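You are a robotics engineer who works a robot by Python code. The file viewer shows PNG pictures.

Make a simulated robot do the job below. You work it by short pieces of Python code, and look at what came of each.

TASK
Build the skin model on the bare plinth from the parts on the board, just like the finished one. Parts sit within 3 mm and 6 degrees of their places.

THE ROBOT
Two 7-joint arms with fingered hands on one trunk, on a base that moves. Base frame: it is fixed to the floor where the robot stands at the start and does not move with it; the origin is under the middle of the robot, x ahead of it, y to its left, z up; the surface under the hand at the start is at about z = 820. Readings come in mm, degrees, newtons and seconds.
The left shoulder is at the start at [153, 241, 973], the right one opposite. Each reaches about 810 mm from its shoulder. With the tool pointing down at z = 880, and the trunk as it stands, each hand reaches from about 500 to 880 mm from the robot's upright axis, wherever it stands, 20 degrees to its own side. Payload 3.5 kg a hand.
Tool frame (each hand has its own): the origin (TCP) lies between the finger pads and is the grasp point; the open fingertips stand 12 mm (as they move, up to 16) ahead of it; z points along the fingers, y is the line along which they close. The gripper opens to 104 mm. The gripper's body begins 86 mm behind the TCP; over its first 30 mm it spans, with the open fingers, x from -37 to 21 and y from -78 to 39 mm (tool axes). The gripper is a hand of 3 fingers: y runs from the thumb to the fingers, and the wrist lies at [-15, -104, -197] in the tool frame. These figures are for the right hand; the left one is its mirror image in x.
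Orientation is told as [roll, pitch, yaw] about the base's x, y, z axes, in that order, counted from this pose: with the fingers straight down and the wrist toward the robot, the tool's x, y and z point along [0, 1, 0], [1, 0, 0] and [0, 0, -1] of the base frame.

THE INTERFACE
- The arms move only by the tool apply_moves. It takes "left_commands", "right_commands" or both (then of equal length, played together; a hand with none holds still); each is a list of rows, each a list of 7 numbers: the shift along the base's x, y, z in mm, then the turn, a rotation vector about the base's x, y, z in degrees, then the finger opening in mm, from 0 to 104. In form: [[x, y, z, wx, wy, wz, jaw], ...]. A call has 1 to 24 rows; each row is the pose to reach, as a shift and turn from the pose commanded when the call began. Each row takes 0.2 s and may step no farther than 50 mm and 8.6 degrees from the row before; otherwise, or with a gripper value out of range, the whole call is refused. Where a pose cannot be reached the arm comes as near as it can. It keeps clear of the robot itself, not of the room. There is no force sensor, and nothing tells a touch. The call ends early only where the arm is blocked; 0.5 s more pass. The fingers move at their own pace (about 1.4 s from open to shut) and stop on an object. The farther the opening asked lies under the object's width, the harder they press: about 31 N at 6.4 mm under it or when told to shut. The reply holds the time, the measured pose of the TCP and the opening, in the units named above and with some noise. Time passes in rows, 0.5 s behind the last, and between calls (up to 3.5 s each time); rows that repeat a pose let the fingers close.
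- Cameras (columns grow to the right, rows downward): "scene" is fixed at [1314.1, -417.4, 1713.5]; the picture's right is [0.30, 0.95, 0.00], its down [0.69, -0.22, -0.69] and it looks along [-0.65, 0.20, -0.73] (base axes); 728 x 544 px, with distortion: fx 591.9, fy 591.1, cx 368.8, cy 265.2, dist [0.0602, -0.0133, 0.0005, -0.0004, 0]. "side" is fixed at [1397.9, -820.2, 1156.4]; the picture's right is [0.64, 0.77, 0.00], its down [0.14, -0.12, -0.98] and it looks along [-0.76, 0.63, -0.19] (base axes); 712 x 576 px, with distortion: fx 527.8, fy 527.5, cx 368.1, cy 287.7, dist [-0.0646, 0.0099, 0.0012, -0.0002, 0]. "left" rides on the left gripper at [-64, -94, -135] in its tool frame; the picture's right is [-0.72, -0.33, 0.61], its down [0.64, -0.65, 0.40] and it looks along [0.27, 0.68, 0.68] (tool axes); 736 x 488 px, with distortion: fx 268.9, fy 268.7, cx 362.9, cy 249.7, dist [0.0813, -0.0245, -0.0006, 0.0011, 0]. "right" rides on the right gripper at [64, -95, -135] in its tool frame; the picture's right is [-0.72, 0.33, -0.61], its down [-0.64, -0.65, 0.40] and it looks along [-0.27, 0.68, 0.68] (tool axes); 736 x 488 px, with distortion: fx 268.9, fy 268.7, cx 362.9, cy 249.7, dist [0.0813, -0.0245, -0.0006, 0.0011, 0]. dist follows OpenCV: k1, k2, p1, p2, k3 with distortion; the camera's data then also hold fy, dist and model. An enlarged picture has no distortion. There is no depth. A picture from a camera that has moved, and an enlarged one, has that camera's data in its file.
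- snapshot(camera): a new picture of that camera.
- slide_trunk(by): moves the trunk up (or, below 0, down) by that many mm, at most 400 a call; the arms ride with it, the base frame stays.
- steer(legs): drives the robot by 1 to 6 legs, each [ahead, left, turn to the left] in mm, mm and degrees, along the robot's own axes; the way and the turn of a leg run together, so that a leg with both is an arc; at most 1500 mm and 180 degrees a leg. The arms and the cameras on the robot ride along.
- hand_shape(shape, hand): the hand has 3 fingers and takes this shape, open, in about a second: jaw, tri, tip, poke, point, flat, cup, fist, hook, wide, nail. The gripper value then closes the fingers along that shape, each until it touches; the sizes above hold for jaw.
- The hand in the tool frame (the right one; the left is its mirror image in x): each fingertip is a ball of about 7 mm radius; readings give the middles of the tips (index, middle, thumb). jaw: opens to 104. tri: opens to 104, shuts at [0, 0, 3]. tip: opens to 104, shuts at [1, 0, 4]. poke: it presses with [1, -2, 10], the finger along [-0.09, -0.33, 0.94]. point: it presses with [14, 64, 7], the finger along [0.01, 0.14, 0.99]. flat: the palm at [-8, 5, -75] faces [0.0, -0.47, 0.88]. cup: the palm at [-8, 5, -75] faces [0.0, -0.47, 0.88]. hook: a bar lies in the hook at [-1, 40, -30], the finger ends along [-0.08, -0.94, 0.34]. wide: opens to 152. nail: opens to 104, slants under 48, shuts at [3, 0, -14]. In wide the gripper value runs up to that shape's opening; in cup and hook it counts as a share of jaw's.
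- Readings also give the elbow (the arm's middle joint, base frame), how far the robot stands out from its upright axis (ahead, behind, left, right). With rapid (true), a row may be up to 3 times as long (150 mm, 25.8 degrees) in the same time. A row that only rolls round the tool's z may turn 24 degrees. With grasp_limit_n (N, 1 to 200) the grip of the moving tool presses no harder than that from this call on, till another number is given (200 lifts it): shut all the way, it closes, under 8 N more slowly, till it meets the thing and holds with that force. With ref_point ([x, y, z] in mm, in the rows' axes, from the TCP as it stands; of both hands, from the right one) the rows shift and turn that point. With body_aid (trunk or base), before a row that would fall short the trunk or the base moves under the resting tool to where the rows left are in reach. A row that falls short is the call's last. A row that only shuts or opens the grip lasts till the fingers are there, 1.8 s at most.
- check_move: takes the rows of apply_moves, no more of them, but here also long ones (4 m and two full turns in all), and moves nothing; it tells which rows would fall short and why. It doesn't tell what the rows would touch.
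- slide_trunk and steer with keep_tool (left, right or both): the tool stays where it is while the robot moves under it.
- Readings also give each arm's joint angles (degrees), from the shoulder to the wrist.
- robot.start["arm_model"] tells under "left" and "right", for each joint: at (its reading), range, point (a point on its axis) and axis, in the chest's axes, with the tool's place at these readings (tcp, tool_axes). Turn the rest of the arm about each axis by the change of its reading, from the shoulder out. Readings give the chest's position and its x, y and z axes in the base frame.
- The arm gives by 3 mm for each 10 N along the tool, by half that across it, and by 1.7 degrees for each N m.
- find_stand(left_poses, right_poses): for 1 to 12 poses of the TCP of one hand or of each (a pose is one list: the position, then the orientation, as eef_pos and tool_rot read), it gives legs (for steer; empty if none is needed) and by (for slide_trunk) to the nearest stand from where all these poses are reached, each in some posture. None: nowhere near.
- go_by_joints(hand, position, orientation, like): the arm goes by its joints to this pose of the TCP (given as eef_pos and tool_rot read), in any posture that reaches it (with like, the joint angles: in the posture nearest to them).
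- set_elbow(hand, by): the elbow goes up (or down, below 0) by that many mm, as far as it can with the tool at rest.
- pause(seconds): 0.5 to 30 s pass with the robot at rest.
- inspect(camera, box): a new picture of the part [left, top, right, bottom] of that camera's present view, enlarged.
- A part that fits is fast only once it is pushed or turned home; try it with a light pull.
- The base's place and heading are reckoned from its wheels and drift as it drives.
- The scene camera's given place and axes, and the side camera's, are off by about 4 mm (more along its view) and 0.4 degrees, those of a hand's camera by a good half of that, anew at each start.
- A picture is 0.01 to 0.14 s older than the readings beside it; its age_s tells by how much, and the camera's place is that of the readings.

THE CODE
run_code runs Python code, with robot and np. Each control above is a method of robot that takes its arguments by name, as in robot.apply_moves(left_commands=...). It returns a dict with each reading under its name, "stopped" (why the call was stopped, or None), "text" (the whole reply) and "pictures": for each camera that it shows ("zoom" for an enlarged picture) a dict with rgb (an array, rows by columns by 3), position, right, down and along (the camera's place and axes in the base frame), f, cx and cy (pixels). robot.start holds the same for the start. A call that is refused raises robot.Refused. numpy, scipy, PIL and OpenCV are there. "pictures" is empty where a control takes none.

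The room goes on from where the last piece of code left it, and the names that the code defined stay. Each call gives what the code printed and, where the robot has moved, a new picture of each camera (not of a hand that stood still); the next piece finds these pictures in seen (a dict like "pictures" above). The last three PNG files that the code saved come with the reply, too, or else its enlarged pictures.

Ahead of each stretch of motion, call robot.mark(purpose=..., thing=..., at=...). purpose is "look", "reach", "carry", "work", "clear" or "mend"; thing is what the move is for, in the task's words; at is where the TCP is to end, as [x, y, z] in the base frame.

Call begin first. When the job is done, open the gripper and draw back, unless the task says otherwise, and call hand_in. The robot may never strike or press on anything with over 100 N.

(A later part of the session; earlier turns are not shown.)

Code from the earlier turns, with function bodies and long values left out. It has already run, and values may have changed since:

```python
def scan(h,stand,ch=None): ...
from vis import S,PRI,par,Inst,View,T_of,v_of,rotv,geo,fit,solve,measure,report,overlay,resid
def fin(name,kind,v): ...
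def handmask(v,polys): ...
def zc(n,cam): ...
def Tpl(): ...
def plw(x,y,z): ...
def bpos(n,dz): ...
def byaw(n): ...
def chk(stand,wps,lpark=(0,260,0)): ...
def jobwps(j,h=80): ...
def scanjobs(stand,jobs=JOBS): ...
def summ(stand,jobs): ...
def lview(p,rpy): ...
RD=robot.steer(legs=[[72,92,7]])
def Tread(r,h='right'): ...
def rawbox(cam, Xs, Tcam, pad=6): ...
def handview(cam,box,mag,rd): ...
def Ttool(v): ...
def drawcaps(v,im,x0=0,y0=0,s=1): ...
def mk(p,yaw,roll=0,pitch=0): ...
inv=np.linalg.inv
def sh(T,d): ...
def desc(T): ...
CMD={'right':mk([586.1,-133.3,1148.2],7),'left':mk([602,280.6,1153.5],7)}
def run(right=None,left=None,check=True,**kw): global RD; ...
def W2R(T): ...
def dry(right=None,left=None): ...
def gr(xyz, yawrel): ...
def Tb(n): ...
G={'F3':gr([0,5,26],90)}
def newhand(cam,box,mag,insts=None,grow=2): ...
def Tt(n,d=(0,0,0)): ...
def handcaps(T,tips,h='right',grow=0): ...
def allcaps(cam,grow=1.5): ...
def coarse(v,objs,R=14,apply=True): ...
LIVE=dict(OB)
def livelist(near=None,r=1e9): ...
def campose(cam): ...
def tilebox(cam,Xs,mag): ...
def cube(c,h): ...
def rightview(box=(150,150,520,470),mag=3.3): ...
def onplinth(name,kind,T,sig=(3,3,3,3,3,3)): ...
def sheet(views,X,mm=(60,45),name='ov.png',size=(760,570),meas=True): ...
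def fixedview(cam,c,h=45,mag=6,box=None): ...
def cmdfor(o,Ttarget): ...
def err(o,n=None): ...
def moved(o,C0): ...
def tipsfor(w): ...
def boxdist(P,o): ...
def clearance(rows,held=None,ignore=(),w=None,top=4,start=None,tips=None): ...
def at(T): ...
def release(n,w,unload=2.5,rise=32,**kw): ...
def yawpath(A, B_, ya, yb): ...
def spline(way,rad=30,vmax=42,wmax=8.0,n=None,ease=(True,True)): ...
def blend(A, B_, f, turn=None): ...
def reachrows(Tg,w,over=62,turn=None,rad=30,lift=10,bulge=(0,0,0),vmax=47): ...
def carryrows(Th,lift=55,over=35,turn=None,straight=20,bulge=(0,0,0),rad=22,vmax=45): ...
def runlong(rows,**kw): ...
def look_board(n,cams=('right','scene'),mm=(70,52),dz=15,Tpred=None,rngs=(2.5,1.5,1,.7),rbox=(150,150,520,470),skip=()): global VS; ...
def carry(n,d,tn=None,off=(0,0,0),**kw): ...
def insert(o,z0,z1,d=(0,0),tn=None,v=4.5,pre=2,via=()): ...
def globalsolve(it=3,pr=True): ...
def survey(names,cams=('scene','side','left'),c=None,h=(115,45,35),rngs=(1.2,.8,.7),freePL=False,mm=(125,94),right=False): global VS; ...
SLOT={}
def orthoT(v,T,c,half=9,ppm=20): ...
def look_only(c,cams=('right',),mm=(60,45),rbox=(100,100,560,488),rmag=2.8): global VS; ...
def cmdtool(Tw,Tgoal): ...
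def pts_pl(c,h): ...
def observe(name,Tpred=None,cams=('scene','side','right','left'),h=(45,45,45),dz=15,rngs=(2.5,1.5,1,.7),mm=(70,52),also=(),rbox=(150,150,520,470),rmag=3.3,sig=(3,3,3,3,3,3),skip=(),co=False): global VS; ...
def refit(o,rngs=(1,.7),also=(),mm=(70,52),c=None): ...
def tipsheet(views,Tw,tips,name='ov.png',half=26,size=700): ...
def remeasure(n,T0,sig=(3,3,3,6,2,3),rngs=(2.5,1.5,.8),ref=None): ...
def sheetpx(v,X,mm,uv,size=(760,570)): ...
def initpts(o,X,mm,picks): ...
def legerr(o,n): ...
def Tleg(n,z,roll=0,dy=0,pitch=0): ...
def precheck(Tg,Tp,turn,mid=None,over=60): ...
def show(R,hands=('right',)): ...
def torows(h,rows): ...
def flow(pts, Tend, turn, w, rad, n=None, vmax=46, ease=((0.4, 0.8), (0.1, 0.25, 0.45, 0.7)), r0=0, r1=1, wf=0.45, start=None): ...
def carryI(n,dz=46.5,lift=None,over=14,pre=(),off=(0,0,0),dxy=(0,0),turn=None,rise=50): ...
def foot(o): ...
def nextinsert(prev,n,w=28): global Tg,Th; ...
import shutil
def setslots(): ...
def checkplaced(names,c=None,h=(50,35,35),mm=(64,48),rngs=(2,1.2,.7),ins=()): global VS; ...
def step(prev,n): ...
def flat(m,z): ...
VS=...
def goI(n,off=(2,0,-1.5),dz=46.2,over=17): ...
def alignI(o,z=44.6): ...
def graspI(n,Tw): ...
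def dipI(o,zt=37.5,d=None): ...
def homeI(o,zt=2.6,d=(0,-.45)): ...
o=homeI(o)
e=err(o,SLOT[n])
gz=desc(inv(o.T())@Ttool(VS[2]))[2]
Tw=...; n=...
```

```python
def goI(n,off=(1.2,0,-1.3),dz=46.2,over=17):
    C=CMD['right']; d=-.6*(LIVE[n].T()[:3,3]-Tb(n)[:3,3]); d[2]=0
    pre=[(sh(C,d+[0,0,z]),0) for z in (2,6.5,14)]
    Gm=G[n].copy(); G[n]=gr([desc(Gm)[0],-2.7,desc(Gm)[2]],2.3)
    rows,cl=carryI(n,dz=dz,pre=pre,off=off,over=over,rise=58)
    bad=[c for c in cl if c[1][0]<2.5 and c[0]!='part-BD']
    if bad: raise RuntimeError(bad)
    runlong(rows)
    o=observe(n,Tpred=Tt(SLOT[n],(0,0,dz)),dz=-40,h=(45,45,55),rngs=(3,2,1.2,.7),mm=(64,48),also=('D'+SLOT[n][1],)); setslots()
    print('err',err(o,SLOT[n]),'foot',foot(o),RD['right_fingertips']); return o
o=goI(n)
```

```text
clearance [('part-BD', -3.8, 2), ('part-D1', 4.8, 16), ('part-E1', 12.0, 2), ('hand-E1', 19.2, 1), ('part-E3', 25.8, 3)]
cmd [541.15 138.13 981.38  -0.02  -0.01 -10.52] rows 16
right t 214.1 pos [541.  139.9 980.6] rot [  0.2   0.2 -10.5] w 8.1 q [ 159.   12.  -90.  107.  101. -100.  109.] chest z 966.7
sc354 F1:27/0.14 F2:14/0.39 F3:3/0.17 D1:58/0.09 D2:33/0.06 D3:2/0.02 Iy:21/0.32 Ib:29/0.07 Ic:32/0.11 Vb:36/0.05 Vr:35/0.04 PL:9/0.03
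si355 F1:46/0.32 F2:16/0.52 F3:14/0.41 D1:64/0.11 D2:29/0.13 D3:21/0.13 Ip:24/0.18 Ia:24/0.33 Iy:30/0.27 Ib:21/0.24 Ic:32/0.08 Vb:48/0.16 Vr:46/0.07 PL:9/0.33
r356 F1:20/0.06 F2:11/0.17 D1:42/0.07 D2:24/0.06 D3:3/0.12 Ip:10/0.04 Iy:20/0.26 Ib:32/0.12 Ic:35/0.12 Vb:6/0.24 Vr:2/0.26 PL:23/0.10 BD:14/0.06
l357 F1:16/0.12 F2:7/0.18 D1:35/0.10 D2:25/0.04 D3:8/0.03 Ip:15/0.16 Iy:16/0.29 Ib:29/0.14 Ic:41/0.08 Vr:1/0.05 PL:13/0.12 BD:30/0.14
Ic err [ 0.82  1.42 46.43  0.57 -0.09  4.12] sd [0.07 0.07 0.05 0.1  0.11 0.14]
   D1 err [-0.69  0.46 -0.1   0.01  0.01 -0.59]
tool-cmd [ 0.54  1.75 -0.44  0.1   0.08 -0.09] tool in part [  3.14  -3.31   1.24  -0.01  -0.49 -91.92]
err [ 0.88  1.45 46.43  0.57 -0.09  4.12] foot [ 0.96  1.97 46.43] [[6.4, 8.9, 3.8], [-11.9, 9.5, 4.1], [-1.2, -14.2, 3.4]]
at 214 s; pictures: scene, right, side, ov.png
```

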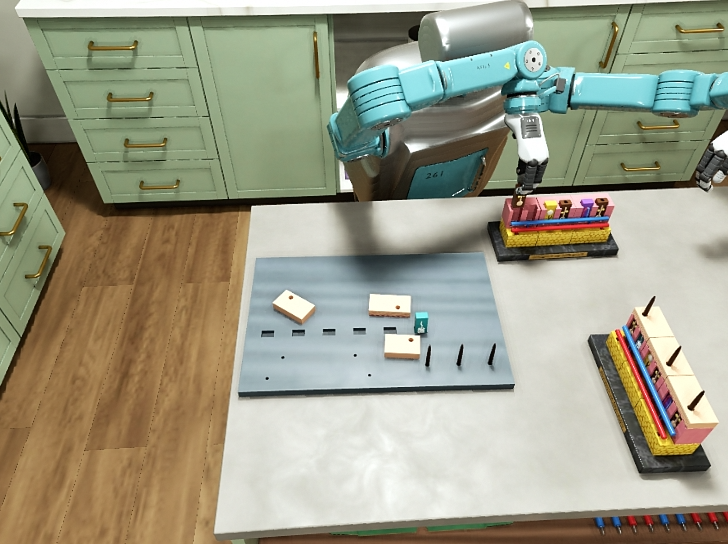

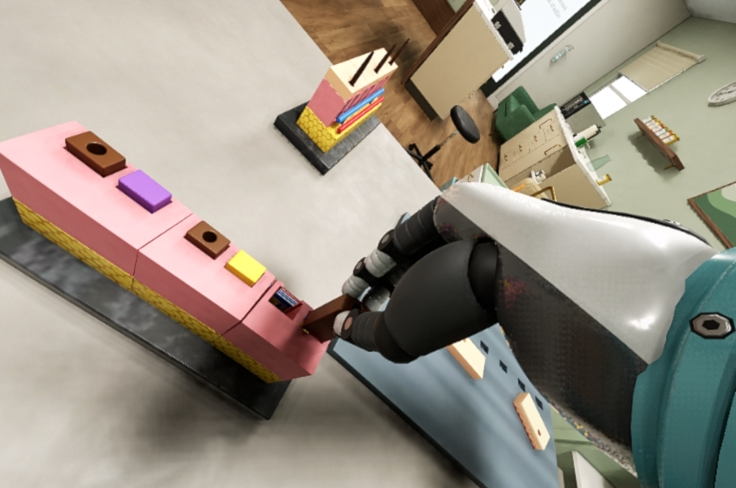

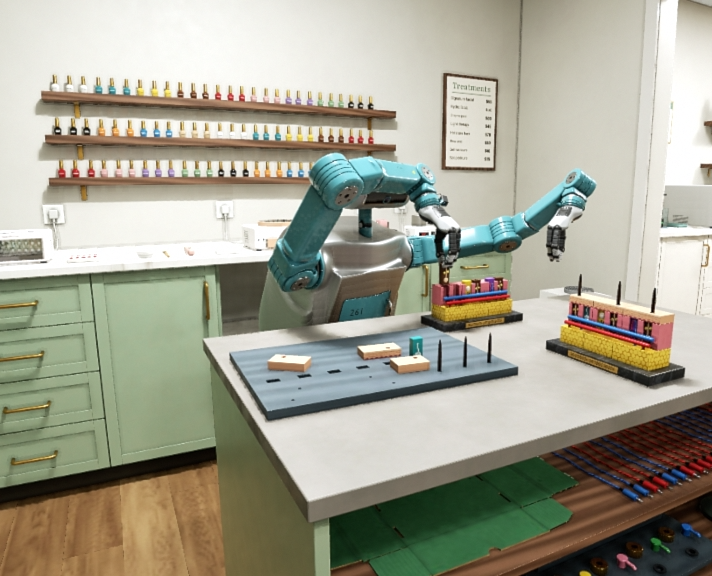

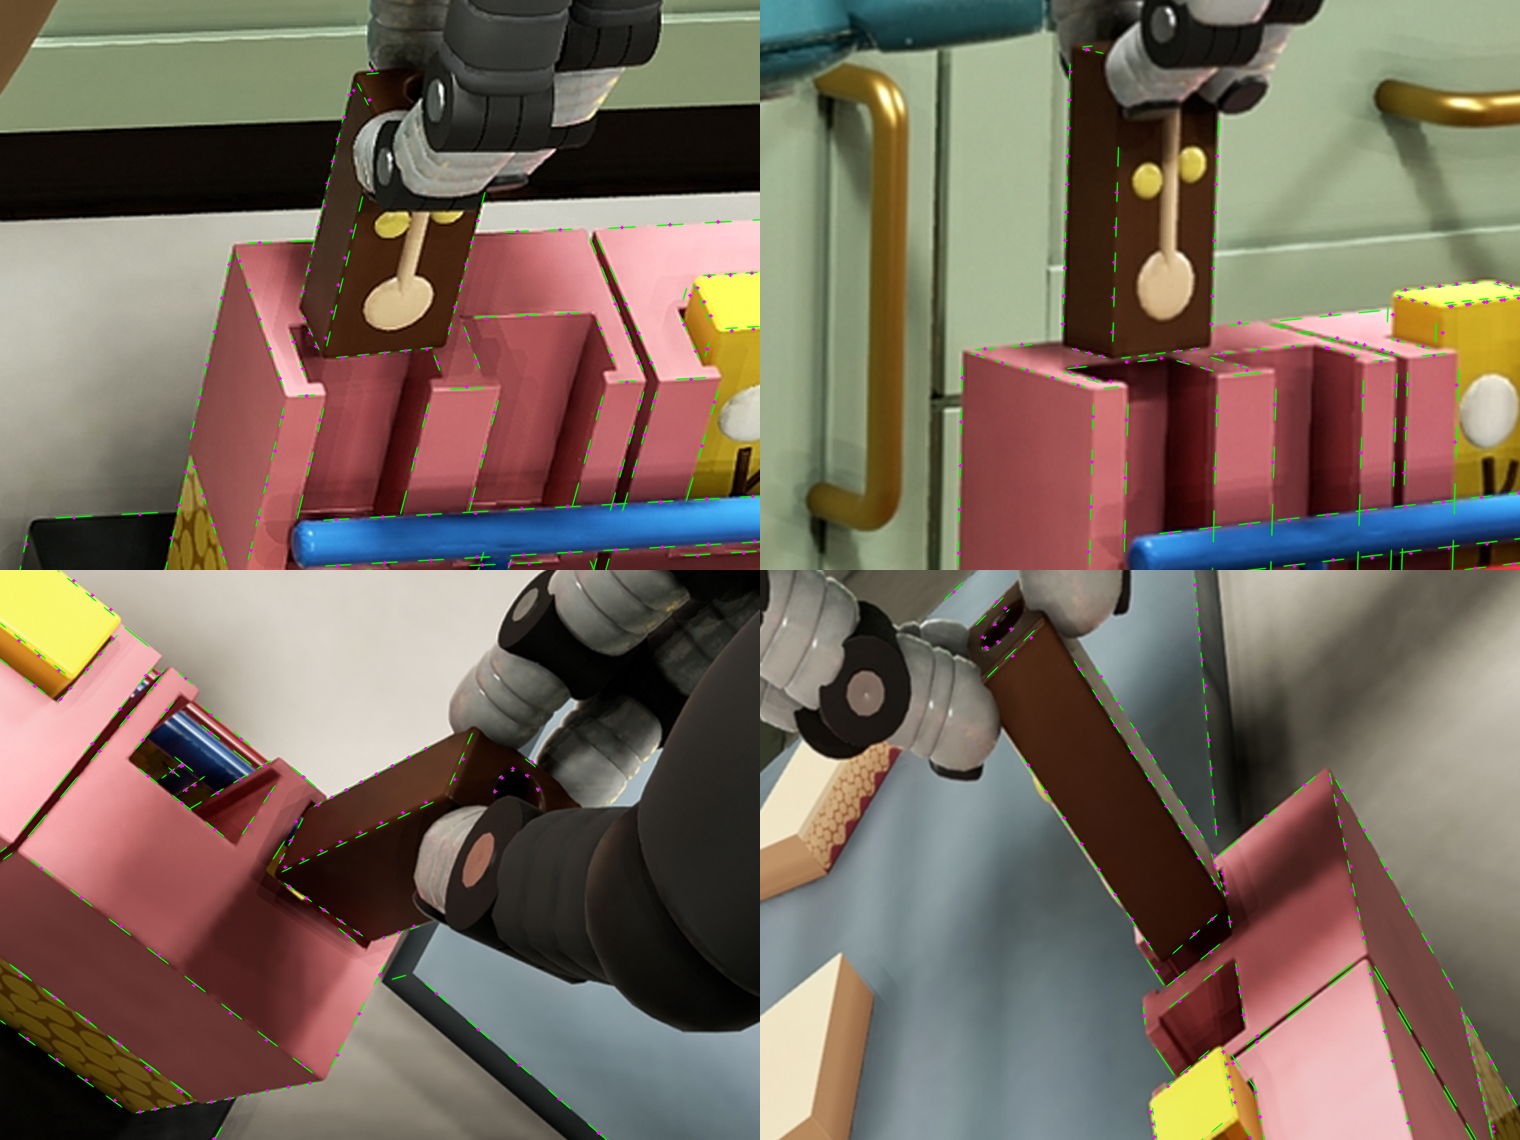

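```python
o=alignI(o,z=44.4)
```

```text
cmd [542.   137.07 979.38  -0.13  -0.58 -14.64] rows 2
right t 215.0 pos [540.8 137.5 979.3] rot [  0.   -0.7 -14.5] w 8.1 q [ 160.   11.  -92.  107.  102. -100.  112.] chest z 966.6
sc359 F1:31/0.12 F2:16/0.38 F3:3/0.15 D1:56/0.10 D2:33/0.05 D3:2/0.03 Iy:20/0.34 Ib:29/0.06 Ic:26/0.08 Vb:36/0.05 Vr:35/0.04 PL:9/0.04
si360 F1:45/0.33 F2:16/0.51 F3:14/0.39 D1:58/0.10 D2:29/0.15 D3:21/0.15 Ip:24/0.15 Ia:24/0.35 Iy:30/0.30 Ib:21/0.24 Ic:31/0.08 Vb:48/0.20 Vr:46/0.07 PL:12/0.37
r361 F1:20/0.07 F2:10/0.22 D1:46/0.10 D2:24/0.06 D3:1/0.19 Ip:3/0.04 Iy:19/0.28 Ib:33/0.12 Ic:33/0.08 Vb:8/0.25 Vr:1/0.28 PL:21/0.10 BD:20/0.06
l362 F1:16/0.13 F2:7/0.18 D1:37/0.09 D2:25/0.04 D3:8/0.03 Ip:15/0.18 Iy:15/0.27 Ib:29/0.14 Ic:39/0.06 Vr:1/0.04 PL:14/0.11 BD:28/0.12
Ic err [-0.11  0.2  43.8  -0.31  0.16  0.41] sd [0.08 0.07 0.06 0.11 0.12 0.15]
   D1 err [-0.69  0.48 -0.1   0.01  0.01 -0.6 ]
tool-cmd [ 0.91  1.26 -0.85  0.03 -0.11  0.24] tool in part [  3.09  -3.39   1.41   0.08  -0.37 -92.  ]
foot [-0.26 -0.1  43.81]
at 215 s; pictures: scene, right, side, ov.png
```

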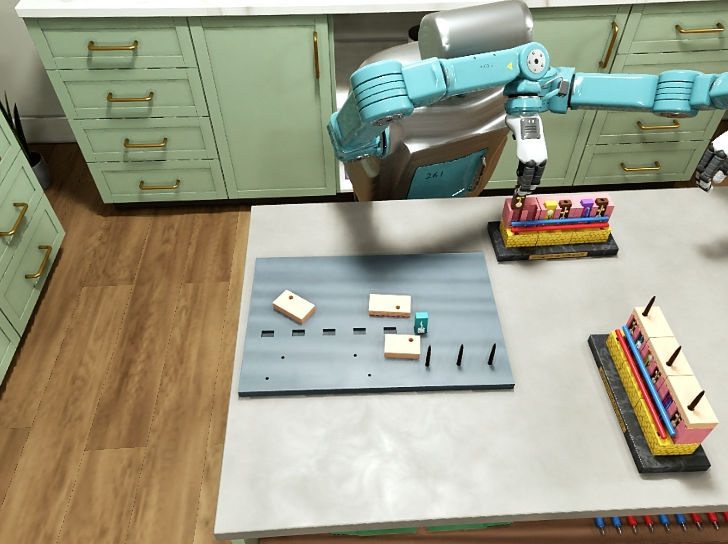

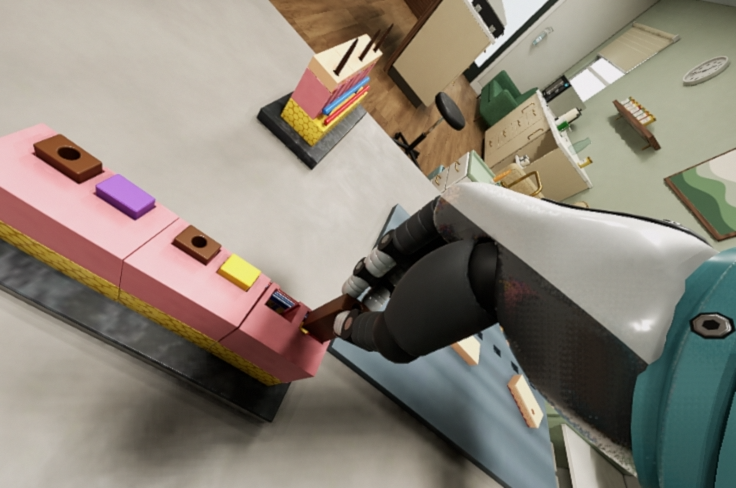

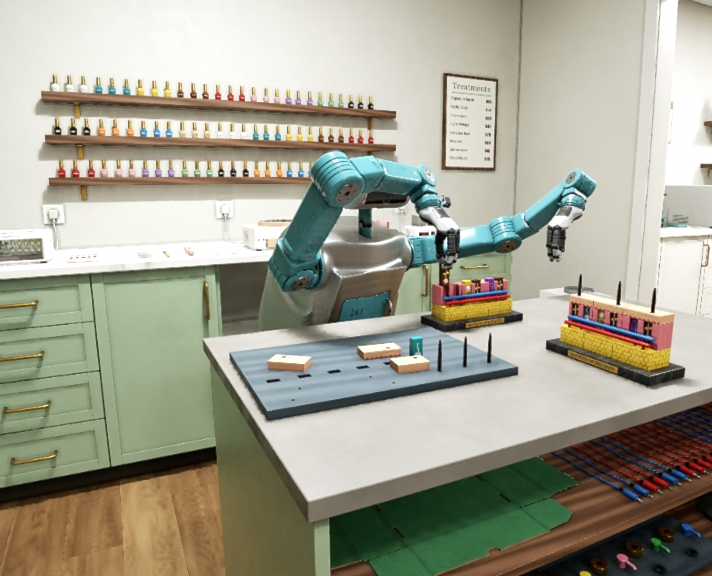

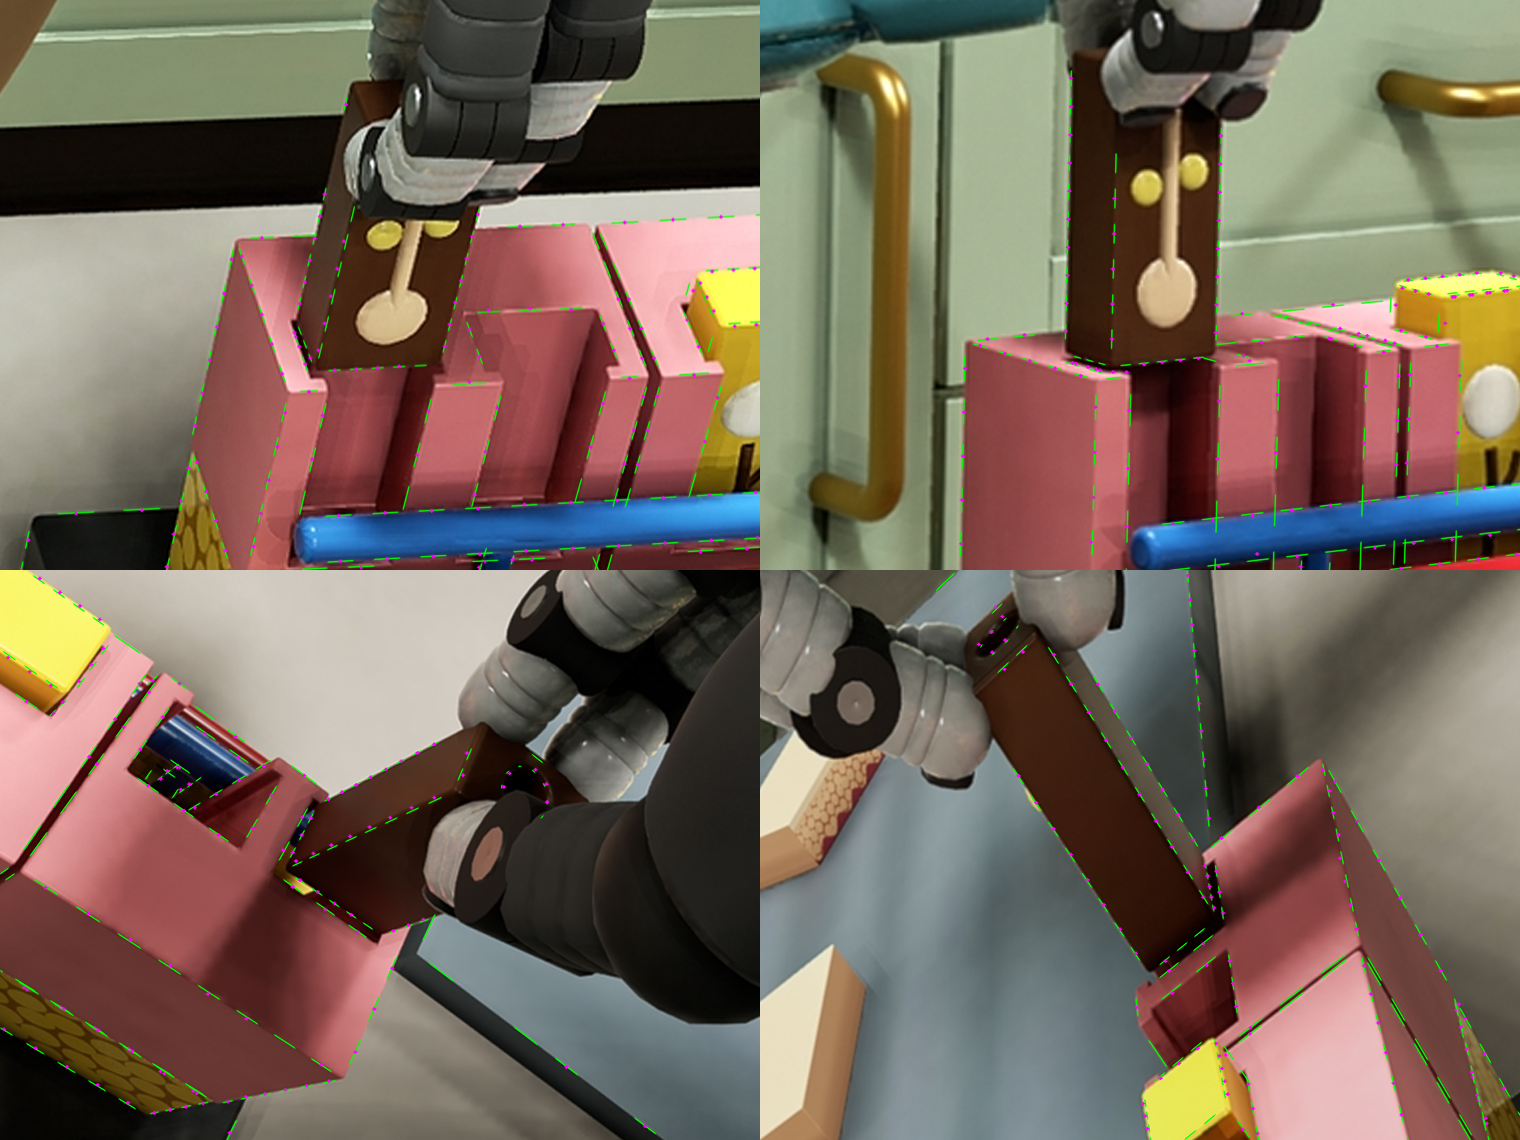

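```python
def downI(o,zt=2.4,d=(0,-.3),dyaw=0):
    n=o.name; C0=CMD['right'].copy(); Tz=cmdfor(o,Tt(SLOT[n],(d[0],d[1],zt))@T_of([0,0,0,0,0,dyaw]))
    run(spline([(C0,0),(Tz,0)],vmax=8.5,ease=((.18,.3,.55,.8),(.3,.64))))
    o=observe(n,Tpred=Tt(SLOT[n],(0,0,zt)),dz=-15,h=(45,45,45),rngs=(2.5,1.5,.8),mm=(64,48),also=('D'+SLOT[n][1],),sig=(1,1,3,.7,.7,1.5)); setslots(); print(RD['right_fingertips']); return o
o=downI(o,zt=1.3,d=(0,-.2),dyaw=-.5); shutil.copy('ov.png','ov0.png')
e=err(o,SLOT[n]); gz=desc(inv(o.T())@Ttool(VS[2]))[2]
if e[2]<3.5 and abs(gz-1)<1.5:
    n='It'; Tw=step('Ic',n)
```

```text
cmd [542.42 137.02 936.86   0.03  -0.27 -15.55] rows 9
right t 217.1 pos [543.6 137.4 936.2] rot [  0.   -0.3 -15.4] w 8.2 q [157.  10. -94. 112.  99. -98. 119.] chest z 966.6
sc364 F1:37/0.12 F2:16/0.26 F3:3/0.12 D1:40/0.10 D2:31/0.06 D3:1/0.02 Iy:20/0.35 Ib:29/0.11 Ic:2/0.12 Vb:36/0.05 Vr:33/0.03 PL:12/0.11 BD:3/0.36
si365 F1:45/0.35 F2:16/0.55 F3:14/0.42 D1:49/0.09 D2:28/0.16 D3:21/0.14 Ip:24/0.14 Ia:24/0.39 Iy:30/0.25 Ib:21/0.25 Ic:3/0.18 Vb:49/0.20 Vr:46/0.06 PL:19/0.39 BD:11/0.18
r366 F1:20/0.03 F2:10/0.16 D1:37/0.09 D2:23/0.07 D3:2/0.17 Ip:3/0.02 Iy:18/0.33 Ib:33/0.12 Ic:7/0.15 Vb:4/0.11 Vr:1/0.27 PL:22/0.12 BD:19/0.07
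l367 F1:16/0.11 F2:8/0.15 D1:30/0.04 D2:24/0.07 D3:9/0.02 Ip:19/0.24 Ia:2/0.08 Iy:16/0.28 Ib:29/0.13 Ic:9/0.13 Vr:1/0.08 PL:23/0.06 BD:12/0.09
Ic err [-0.71 -0.96  1.65 -0.35 -0.5   0.3 ] sd [0.13 0.14 0.11 0.65 0.53 1.41]
   D1 err [-0.55  0.33 -0.12  0.   -0.01 -0.3 ]
tool-cmd [ 1.48  0.69 -1.01 -0.05 -0.04  0.15] tool in part [  3.33  -3.34   0.86  -0.52   0.04 -92.88]
[[6.4, 8.9, 3.8], [-11.9, 9.5, 4.1], [-1.2, -14.2, 3.4]]
cmd [542.42 137.02 952.86   0.03  -0.27 -15.55] rows 3
right t 218.9 pos [541.  136.1 953.8] rot [  0.   -0.3 -15.4] w 30.1 q [158.  11. -93. 110. 101. -99. 117.] chest z 966.6
clearance [('hand-It', 7.8, 10), ('hand-Ic', 12.4, 1), ('hand-D1', 19.6, 1), ('hand-E1', 28.9, 10)]
cmd [ 711.68 -126.26  893.16   -0.15   -0.26  -14.94] rows 10
right t 221.4 pos [ 711.4 -127.1  892.5] rot [  0.   -0.4 -14.7] w 29.7 q [ 147.   57. -108.  112.   75.  -84.   75.] chest z 969.2
sc371 F1:37/0.13 F2:16/0.41 F3:3/0.09 D1:58/0.08 D2:32/0.05 D3:1/0.03 Iy:21/0.35 Ib:29/0.08 Ic:29/0.07 Vb:34/0.05 Vr:33/0.03 PL:12/0.83 BD:3/0.47
si372 F1:32/0.36 F2:16/0.55 F3:14/0.42 D1:39/0.13 D2:29/0.16 D3:21/0.12 Ip:24/0.14 Ia:24/0.37 Iy:30/0.27 Ib:21/0.25 Ic:30/0.16 Vb:49/0.12 Vr:46/0.07 PL:13/0.40 BD:5/0.23
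l373 F1:17/0.17 F2:7/0.14 D1:35/0.06 D2:24/0.06 D3:8/0.05 Ip:13/0.15 Iy:16/0.30 Ib:29/0.14 Ic:24/0.06 Vr:1/0.09 PL:23/0.05 BD:29/0.08
Ic [ 0.07  0.16 -0.45  0.8   0.21 -0.06]
D1 [-0.65  0.16 -0.13 -0.19  0.05 -0.32]
coarse (array([1., 2.]), np.float64(2.828781443016262))
r374 E1:13/0.07 E3:44/0.07 It:25/0.09 H1:10/0.05 H2:17/0.09 H3:17/0.08 BD:29/0.02
sc375 E1:55/0.03 E3:48/0.11 It:3/0.31 H1:16/0.31 H2:16/0.13
noise [-0.08 -0.19 -0.33 -0.07  0.04 -0.05] tool-cmd [-0.25 -0.56 -1.13  0.17 -0.17  0.18]
tool in part [  1.96  -2.55  11.57   0.17  -0.17 -89.82]
at 221 s; pictures: scene, right, side, ov0.png, ov1.png, ov.png
```

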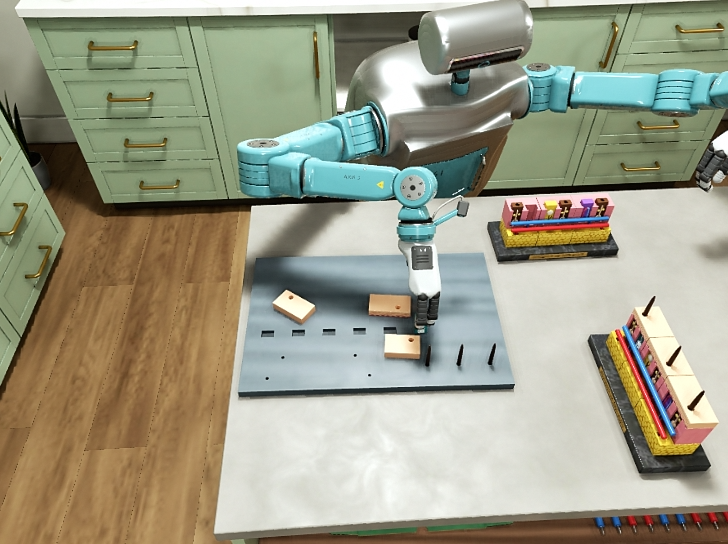

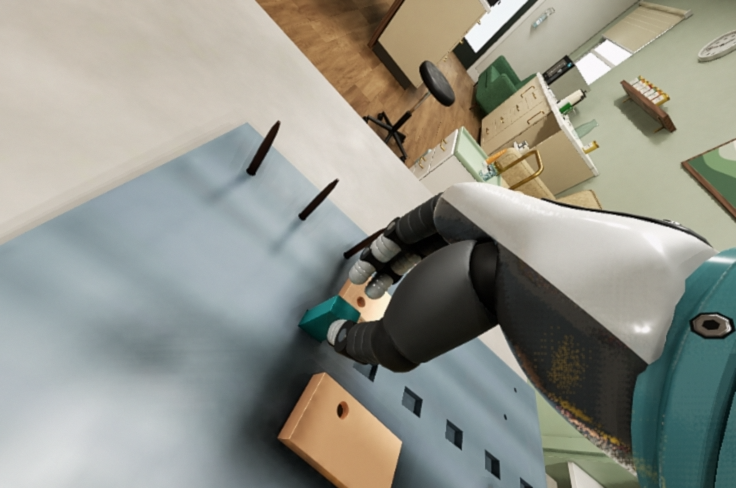

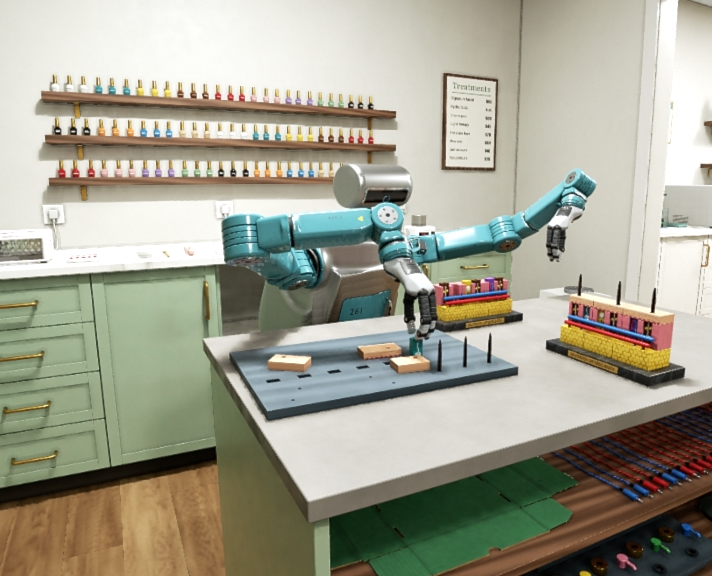

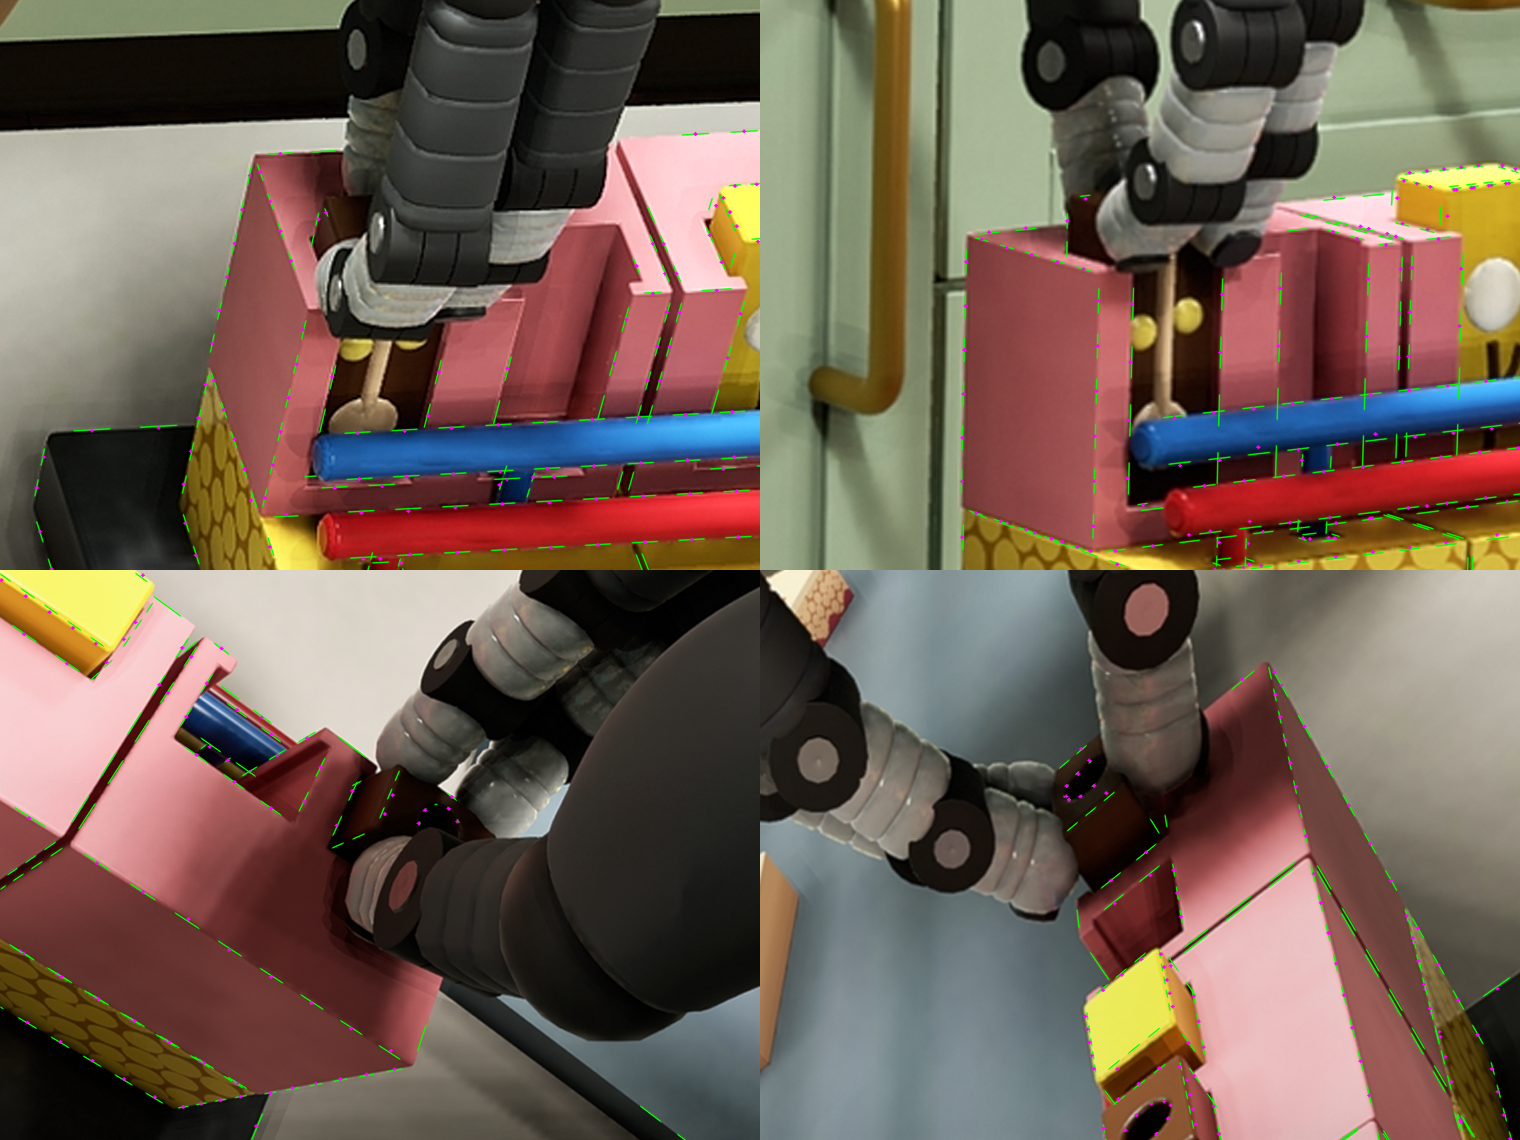

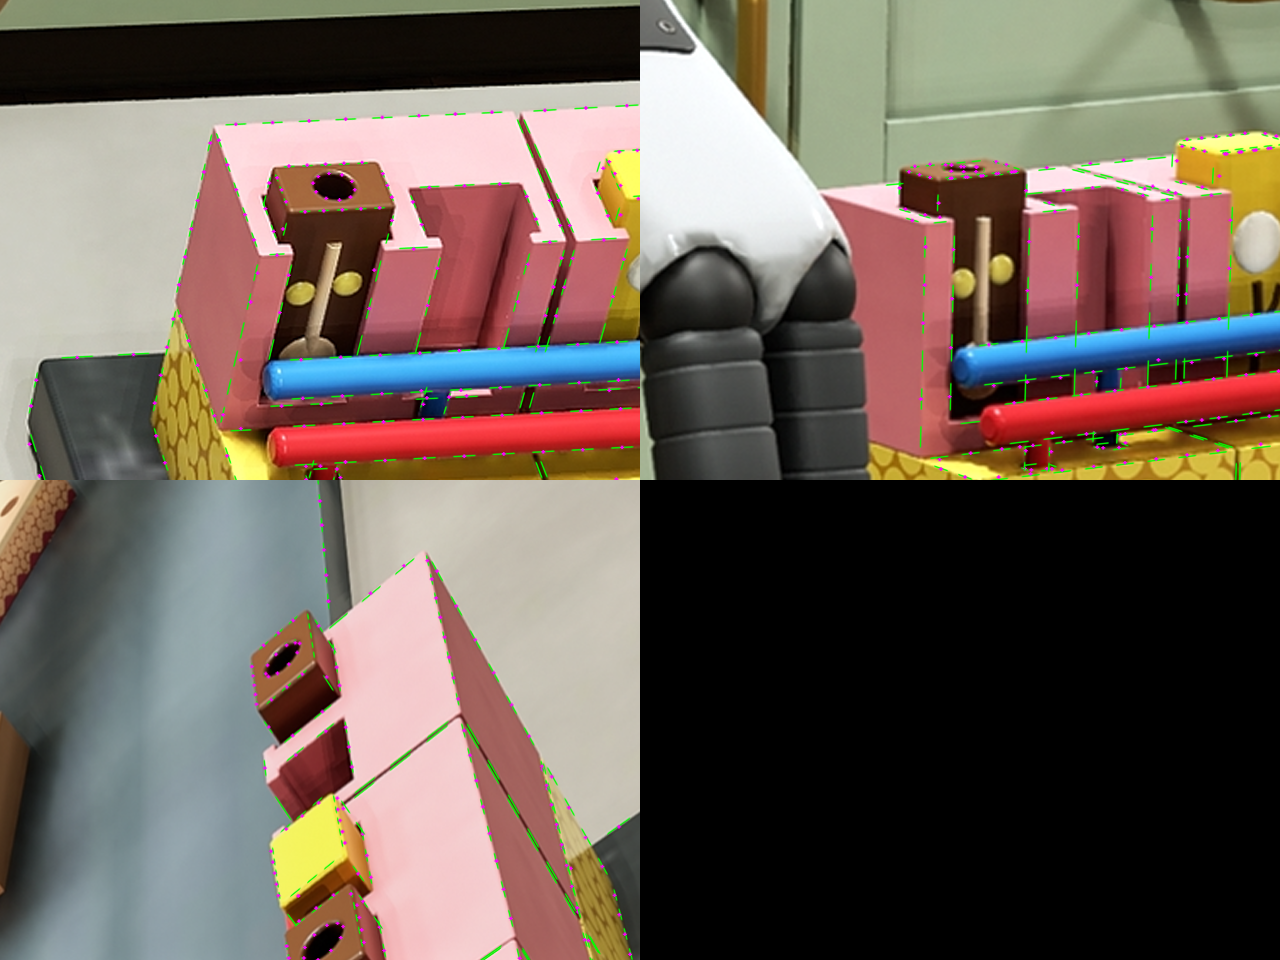

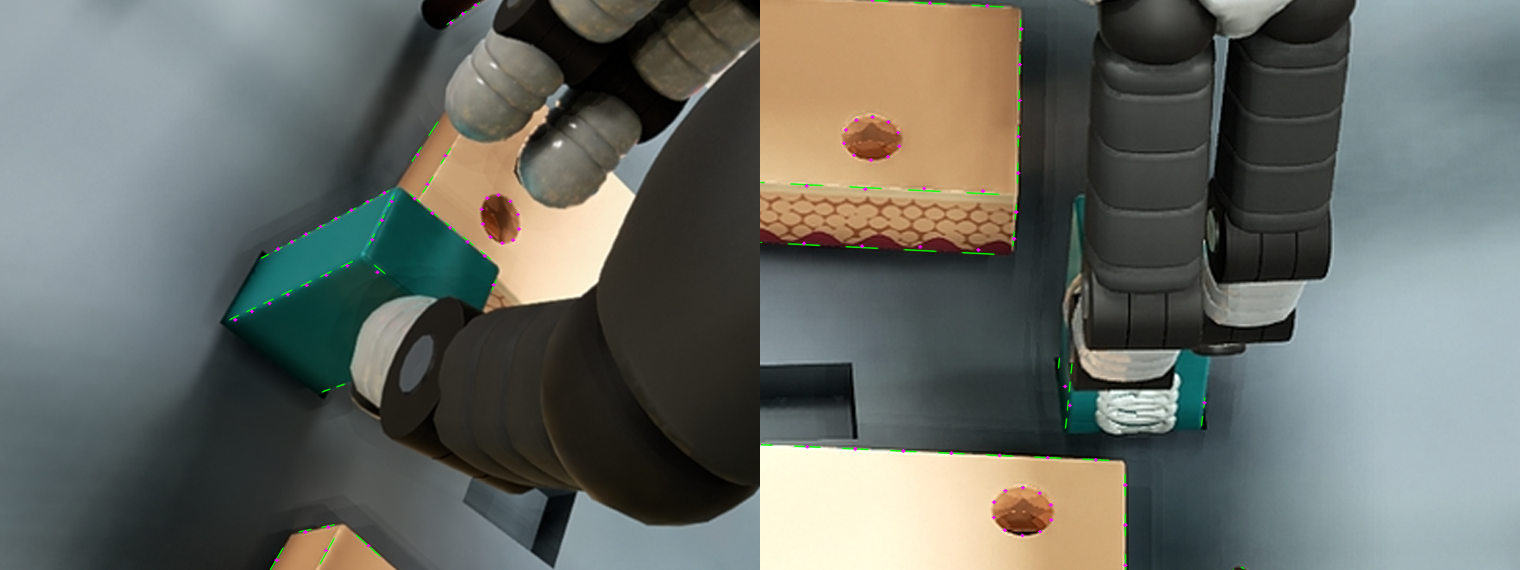

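```python
GIN=gr([2.6,-2.6,-0.8],0); graspI(n,Tw)
```

```text
cmd [ 711.88 -125.88  880.78   -0.32   -0.09  -15.12] rows 4
right t 223.5 pos [ 710.9 -126.   879.9] rot [ -0.5   0.2 -14.9] w 11.9 q [ 146.   56. -108.  112.   74.  -83.   76.] chest z 969.2
[[5.3, 10.3, 4.2], [-10.6, 11.5, 5.0], [0.2, -16.5, 3.3]]
r377 E3:37/0.08 It:18/0.09 H1:8/0.02 H2:16/0.07 H3:5/0.12 BD:8/0.02
sc378 E1:55/0.04 E3:48/0.11 It:3/0.08 H1:16/0.32 H2:16/0.13
si379 E1:53/0.10 E3:49/0.11 It:17/0.15 H1:14/0.04 H2:14/0.02 PL:25/0.59 BD:26/0.26
It moved [-0.1   1.29  0.04 -0.82  0.22  1.45]
tool-cmd [-0.07  0.02 -0.86 -0.07  0.1   0.29] tool in part [  3.02  -3.97  -0.61  -0.02   1.09 -91.33]
r377 E3:37/0.08 H1:7/0.03 H2:16/0.07 H3:5/0.11 BD:8/0.03 It:18/0.05
sc378 E1:55/0.03 E3:48/0.11 H1:16/0.32 H2:16/0.13 It:3/0.04
si379 E1:53/0.10 E3:49/0.10 H1:14/0.03 H2:14/0.02 PL:24/0.43 BD:26/0.27 It:19/0.15
It [-0.04  1.32 -0.01 -0.99  0.39  2.  ] [0.12 0.11 0.1  0.39 0.48 0.44]
G [  2.89  -4.01  -0.57   0.17   1.25 -91.87]
at 223 s; pictures: scene, right, side, ov.png
```

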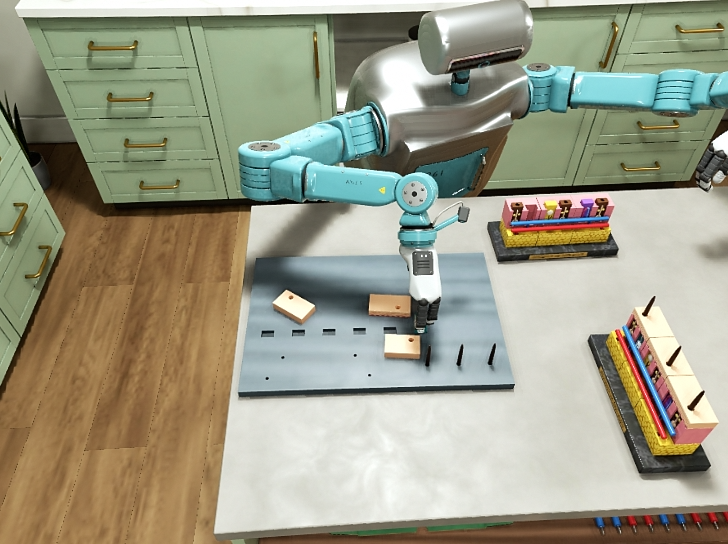

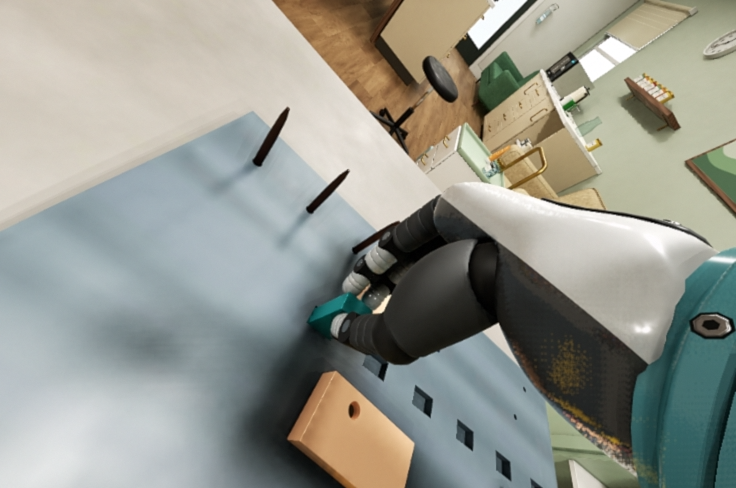

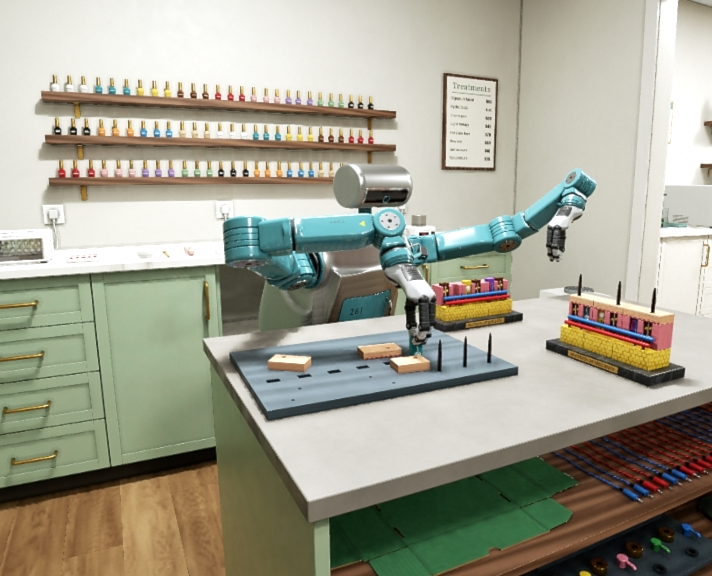

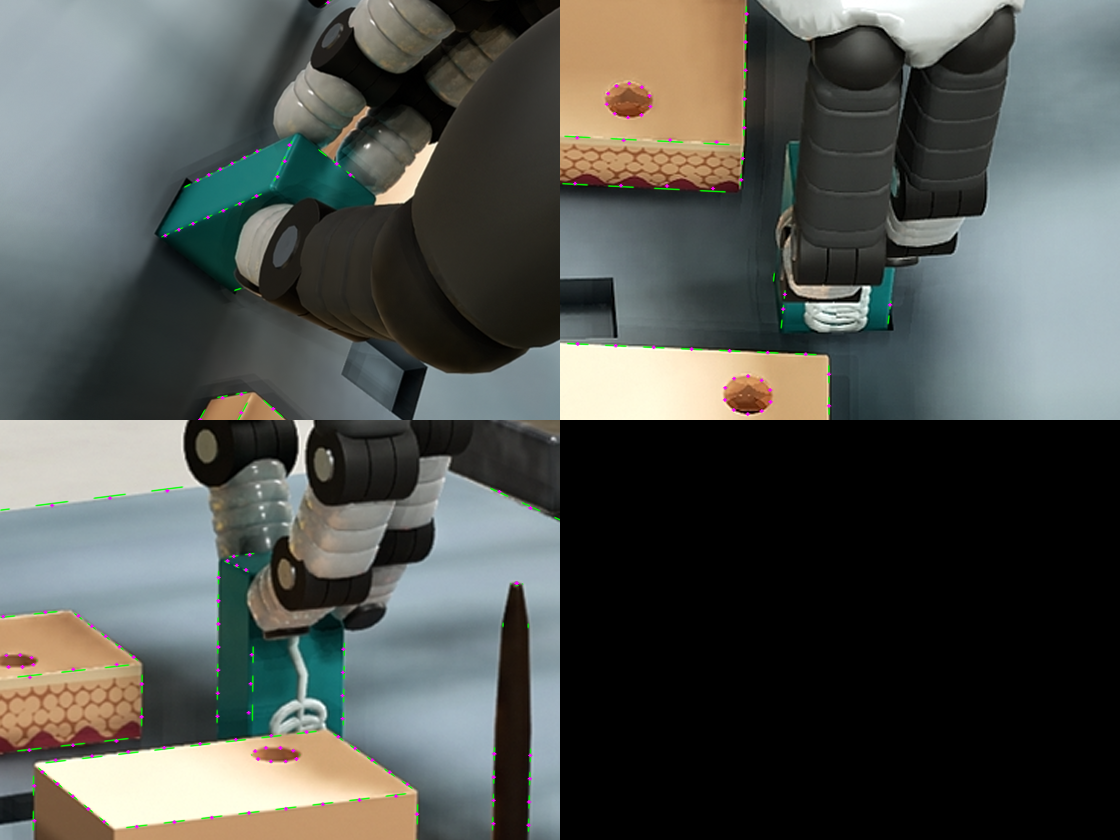

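```python
def goI(n,off=(1.0,0.5,-1.0),dz=46.2,over=17):
    C=CMD['right']; d=-.6*(LIVE[n].T()[:3,3]-Tb(n)[:3,3]); d[2]=0
    pre=[(sh(C,d+[0,0,z]),0) for z in (2,6.5,14)]
    Gm=G[n].copy(); G[n]=gr([desc(Gm)[0],-3.0,desc(Gm)[2]+.2],0.8)
    rows,cl=carryI(n,dz=dz,pre=pre,off=off,over=over,rise=62)
    bad=[c for c in cl if c[1][0]<2.5 and c[0]!='part-BD']
    if bad: raise RuntimeError(bad)
    runlong(rows)
    o=observe(n,Tpred=Tt(SLOT[n],(0,0,dz)),dz=-40,h=(45,45,55),rngs=(3,2,1.2,.7),mm=(64,48),also=('D'+SLOT[n][1],)); setslots()
    print('err',err(o,SLOT[n]),'foot',foot(o),RD['right_fingertips']); return o
o=goI(n)
```

```text
clearance [('part-BD', -4.1, 2), ('part-D1', 4.5, 16), ('part-Ic', 7.3, 16), ('part-D2', 9.0, 16), ('part-Iy', 15.9, 16)]
cmd [548.77 167.02 980.12  -0.02  -0.01 -12.02] rows 16
right t 227.2 pos [549.2 167.  976.9] rot [  0.1   0.1 -11.8] w 10.4 q [ 157.    7.  -90.  101.  100. -101.  109.] chest z 965.8
sc382 F1:27/0.15 F2:9/0.36 F3:11/0.19 D1:53/0.08 D2:29/0.06 D3:15/0.03 Ip:19/0.11 Iy:21/0.33 Ib:29/0.06 Ic:29/0.07 It:32/0.11 Vb:46/0.04 Vr:43/0.05 PL:9/0.03
si383 F1:46/0.33 F2:16/0.47 F3:30/0.32 D1:53/0.08 D2:26/0.09 D3:28/0.12 Ip:24/0.15 Ia:24/0.33 Iy:30/0.25 Ib:21/0.22 Ic:30/0.17 It:29/0.11 Vb:51/0.21 Vr:52/0.09 PL:10/0.23
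r384 F1:18/0.10 F2:13/0.13 F3:1/0.27 D1:36/0.07 D2:28/0.09 D3:9/0.12 Ip:24/0.08 Ia:6/0.03 Iy:19/0.32 Ib:29/0.13 Ic:3/0.04 It:29/0.05 PL:27/0.07 BD:12/0.04
l385 F1:16/0.14 F2:10/0.17 F3:2/0.15 D1:31/0.05 D2:25/0.07 D3:13/0.06 Ip:19/0.16 Ia:17/0.08 Iy:16/0.29 Ib:29/0.10 Ic:6/0.17 It:35/0.07 Vr:1/0.05 PL:15/0.09 BD:31/0.09
It err [-1.65  0.17 45.69  1.13 -1.26  0.97] sd [0.06 0.07 0.05 0.11 0.1  0.18]
   D1 err [-0.6   0.34 -0.06  0.02 -0.06 -0.13]
tool-cmd [ 0.45  0.05 -1.7  -0.04 -0.03  0.07] tool in part [  3.91  -2.82  -0.59  -1.32  -1.14 -90.09]
err [-1.65  0.12 45.69  1.13 -1.26  0.97] foot [-0.52  1.12 45.71] [[6.0, 10.4, 3.6], [-11.2, 9.8, 3.3], [-0.6, -13.1, 3.1]]
at 227 s; pictures: scene, right, side, ov.png
```

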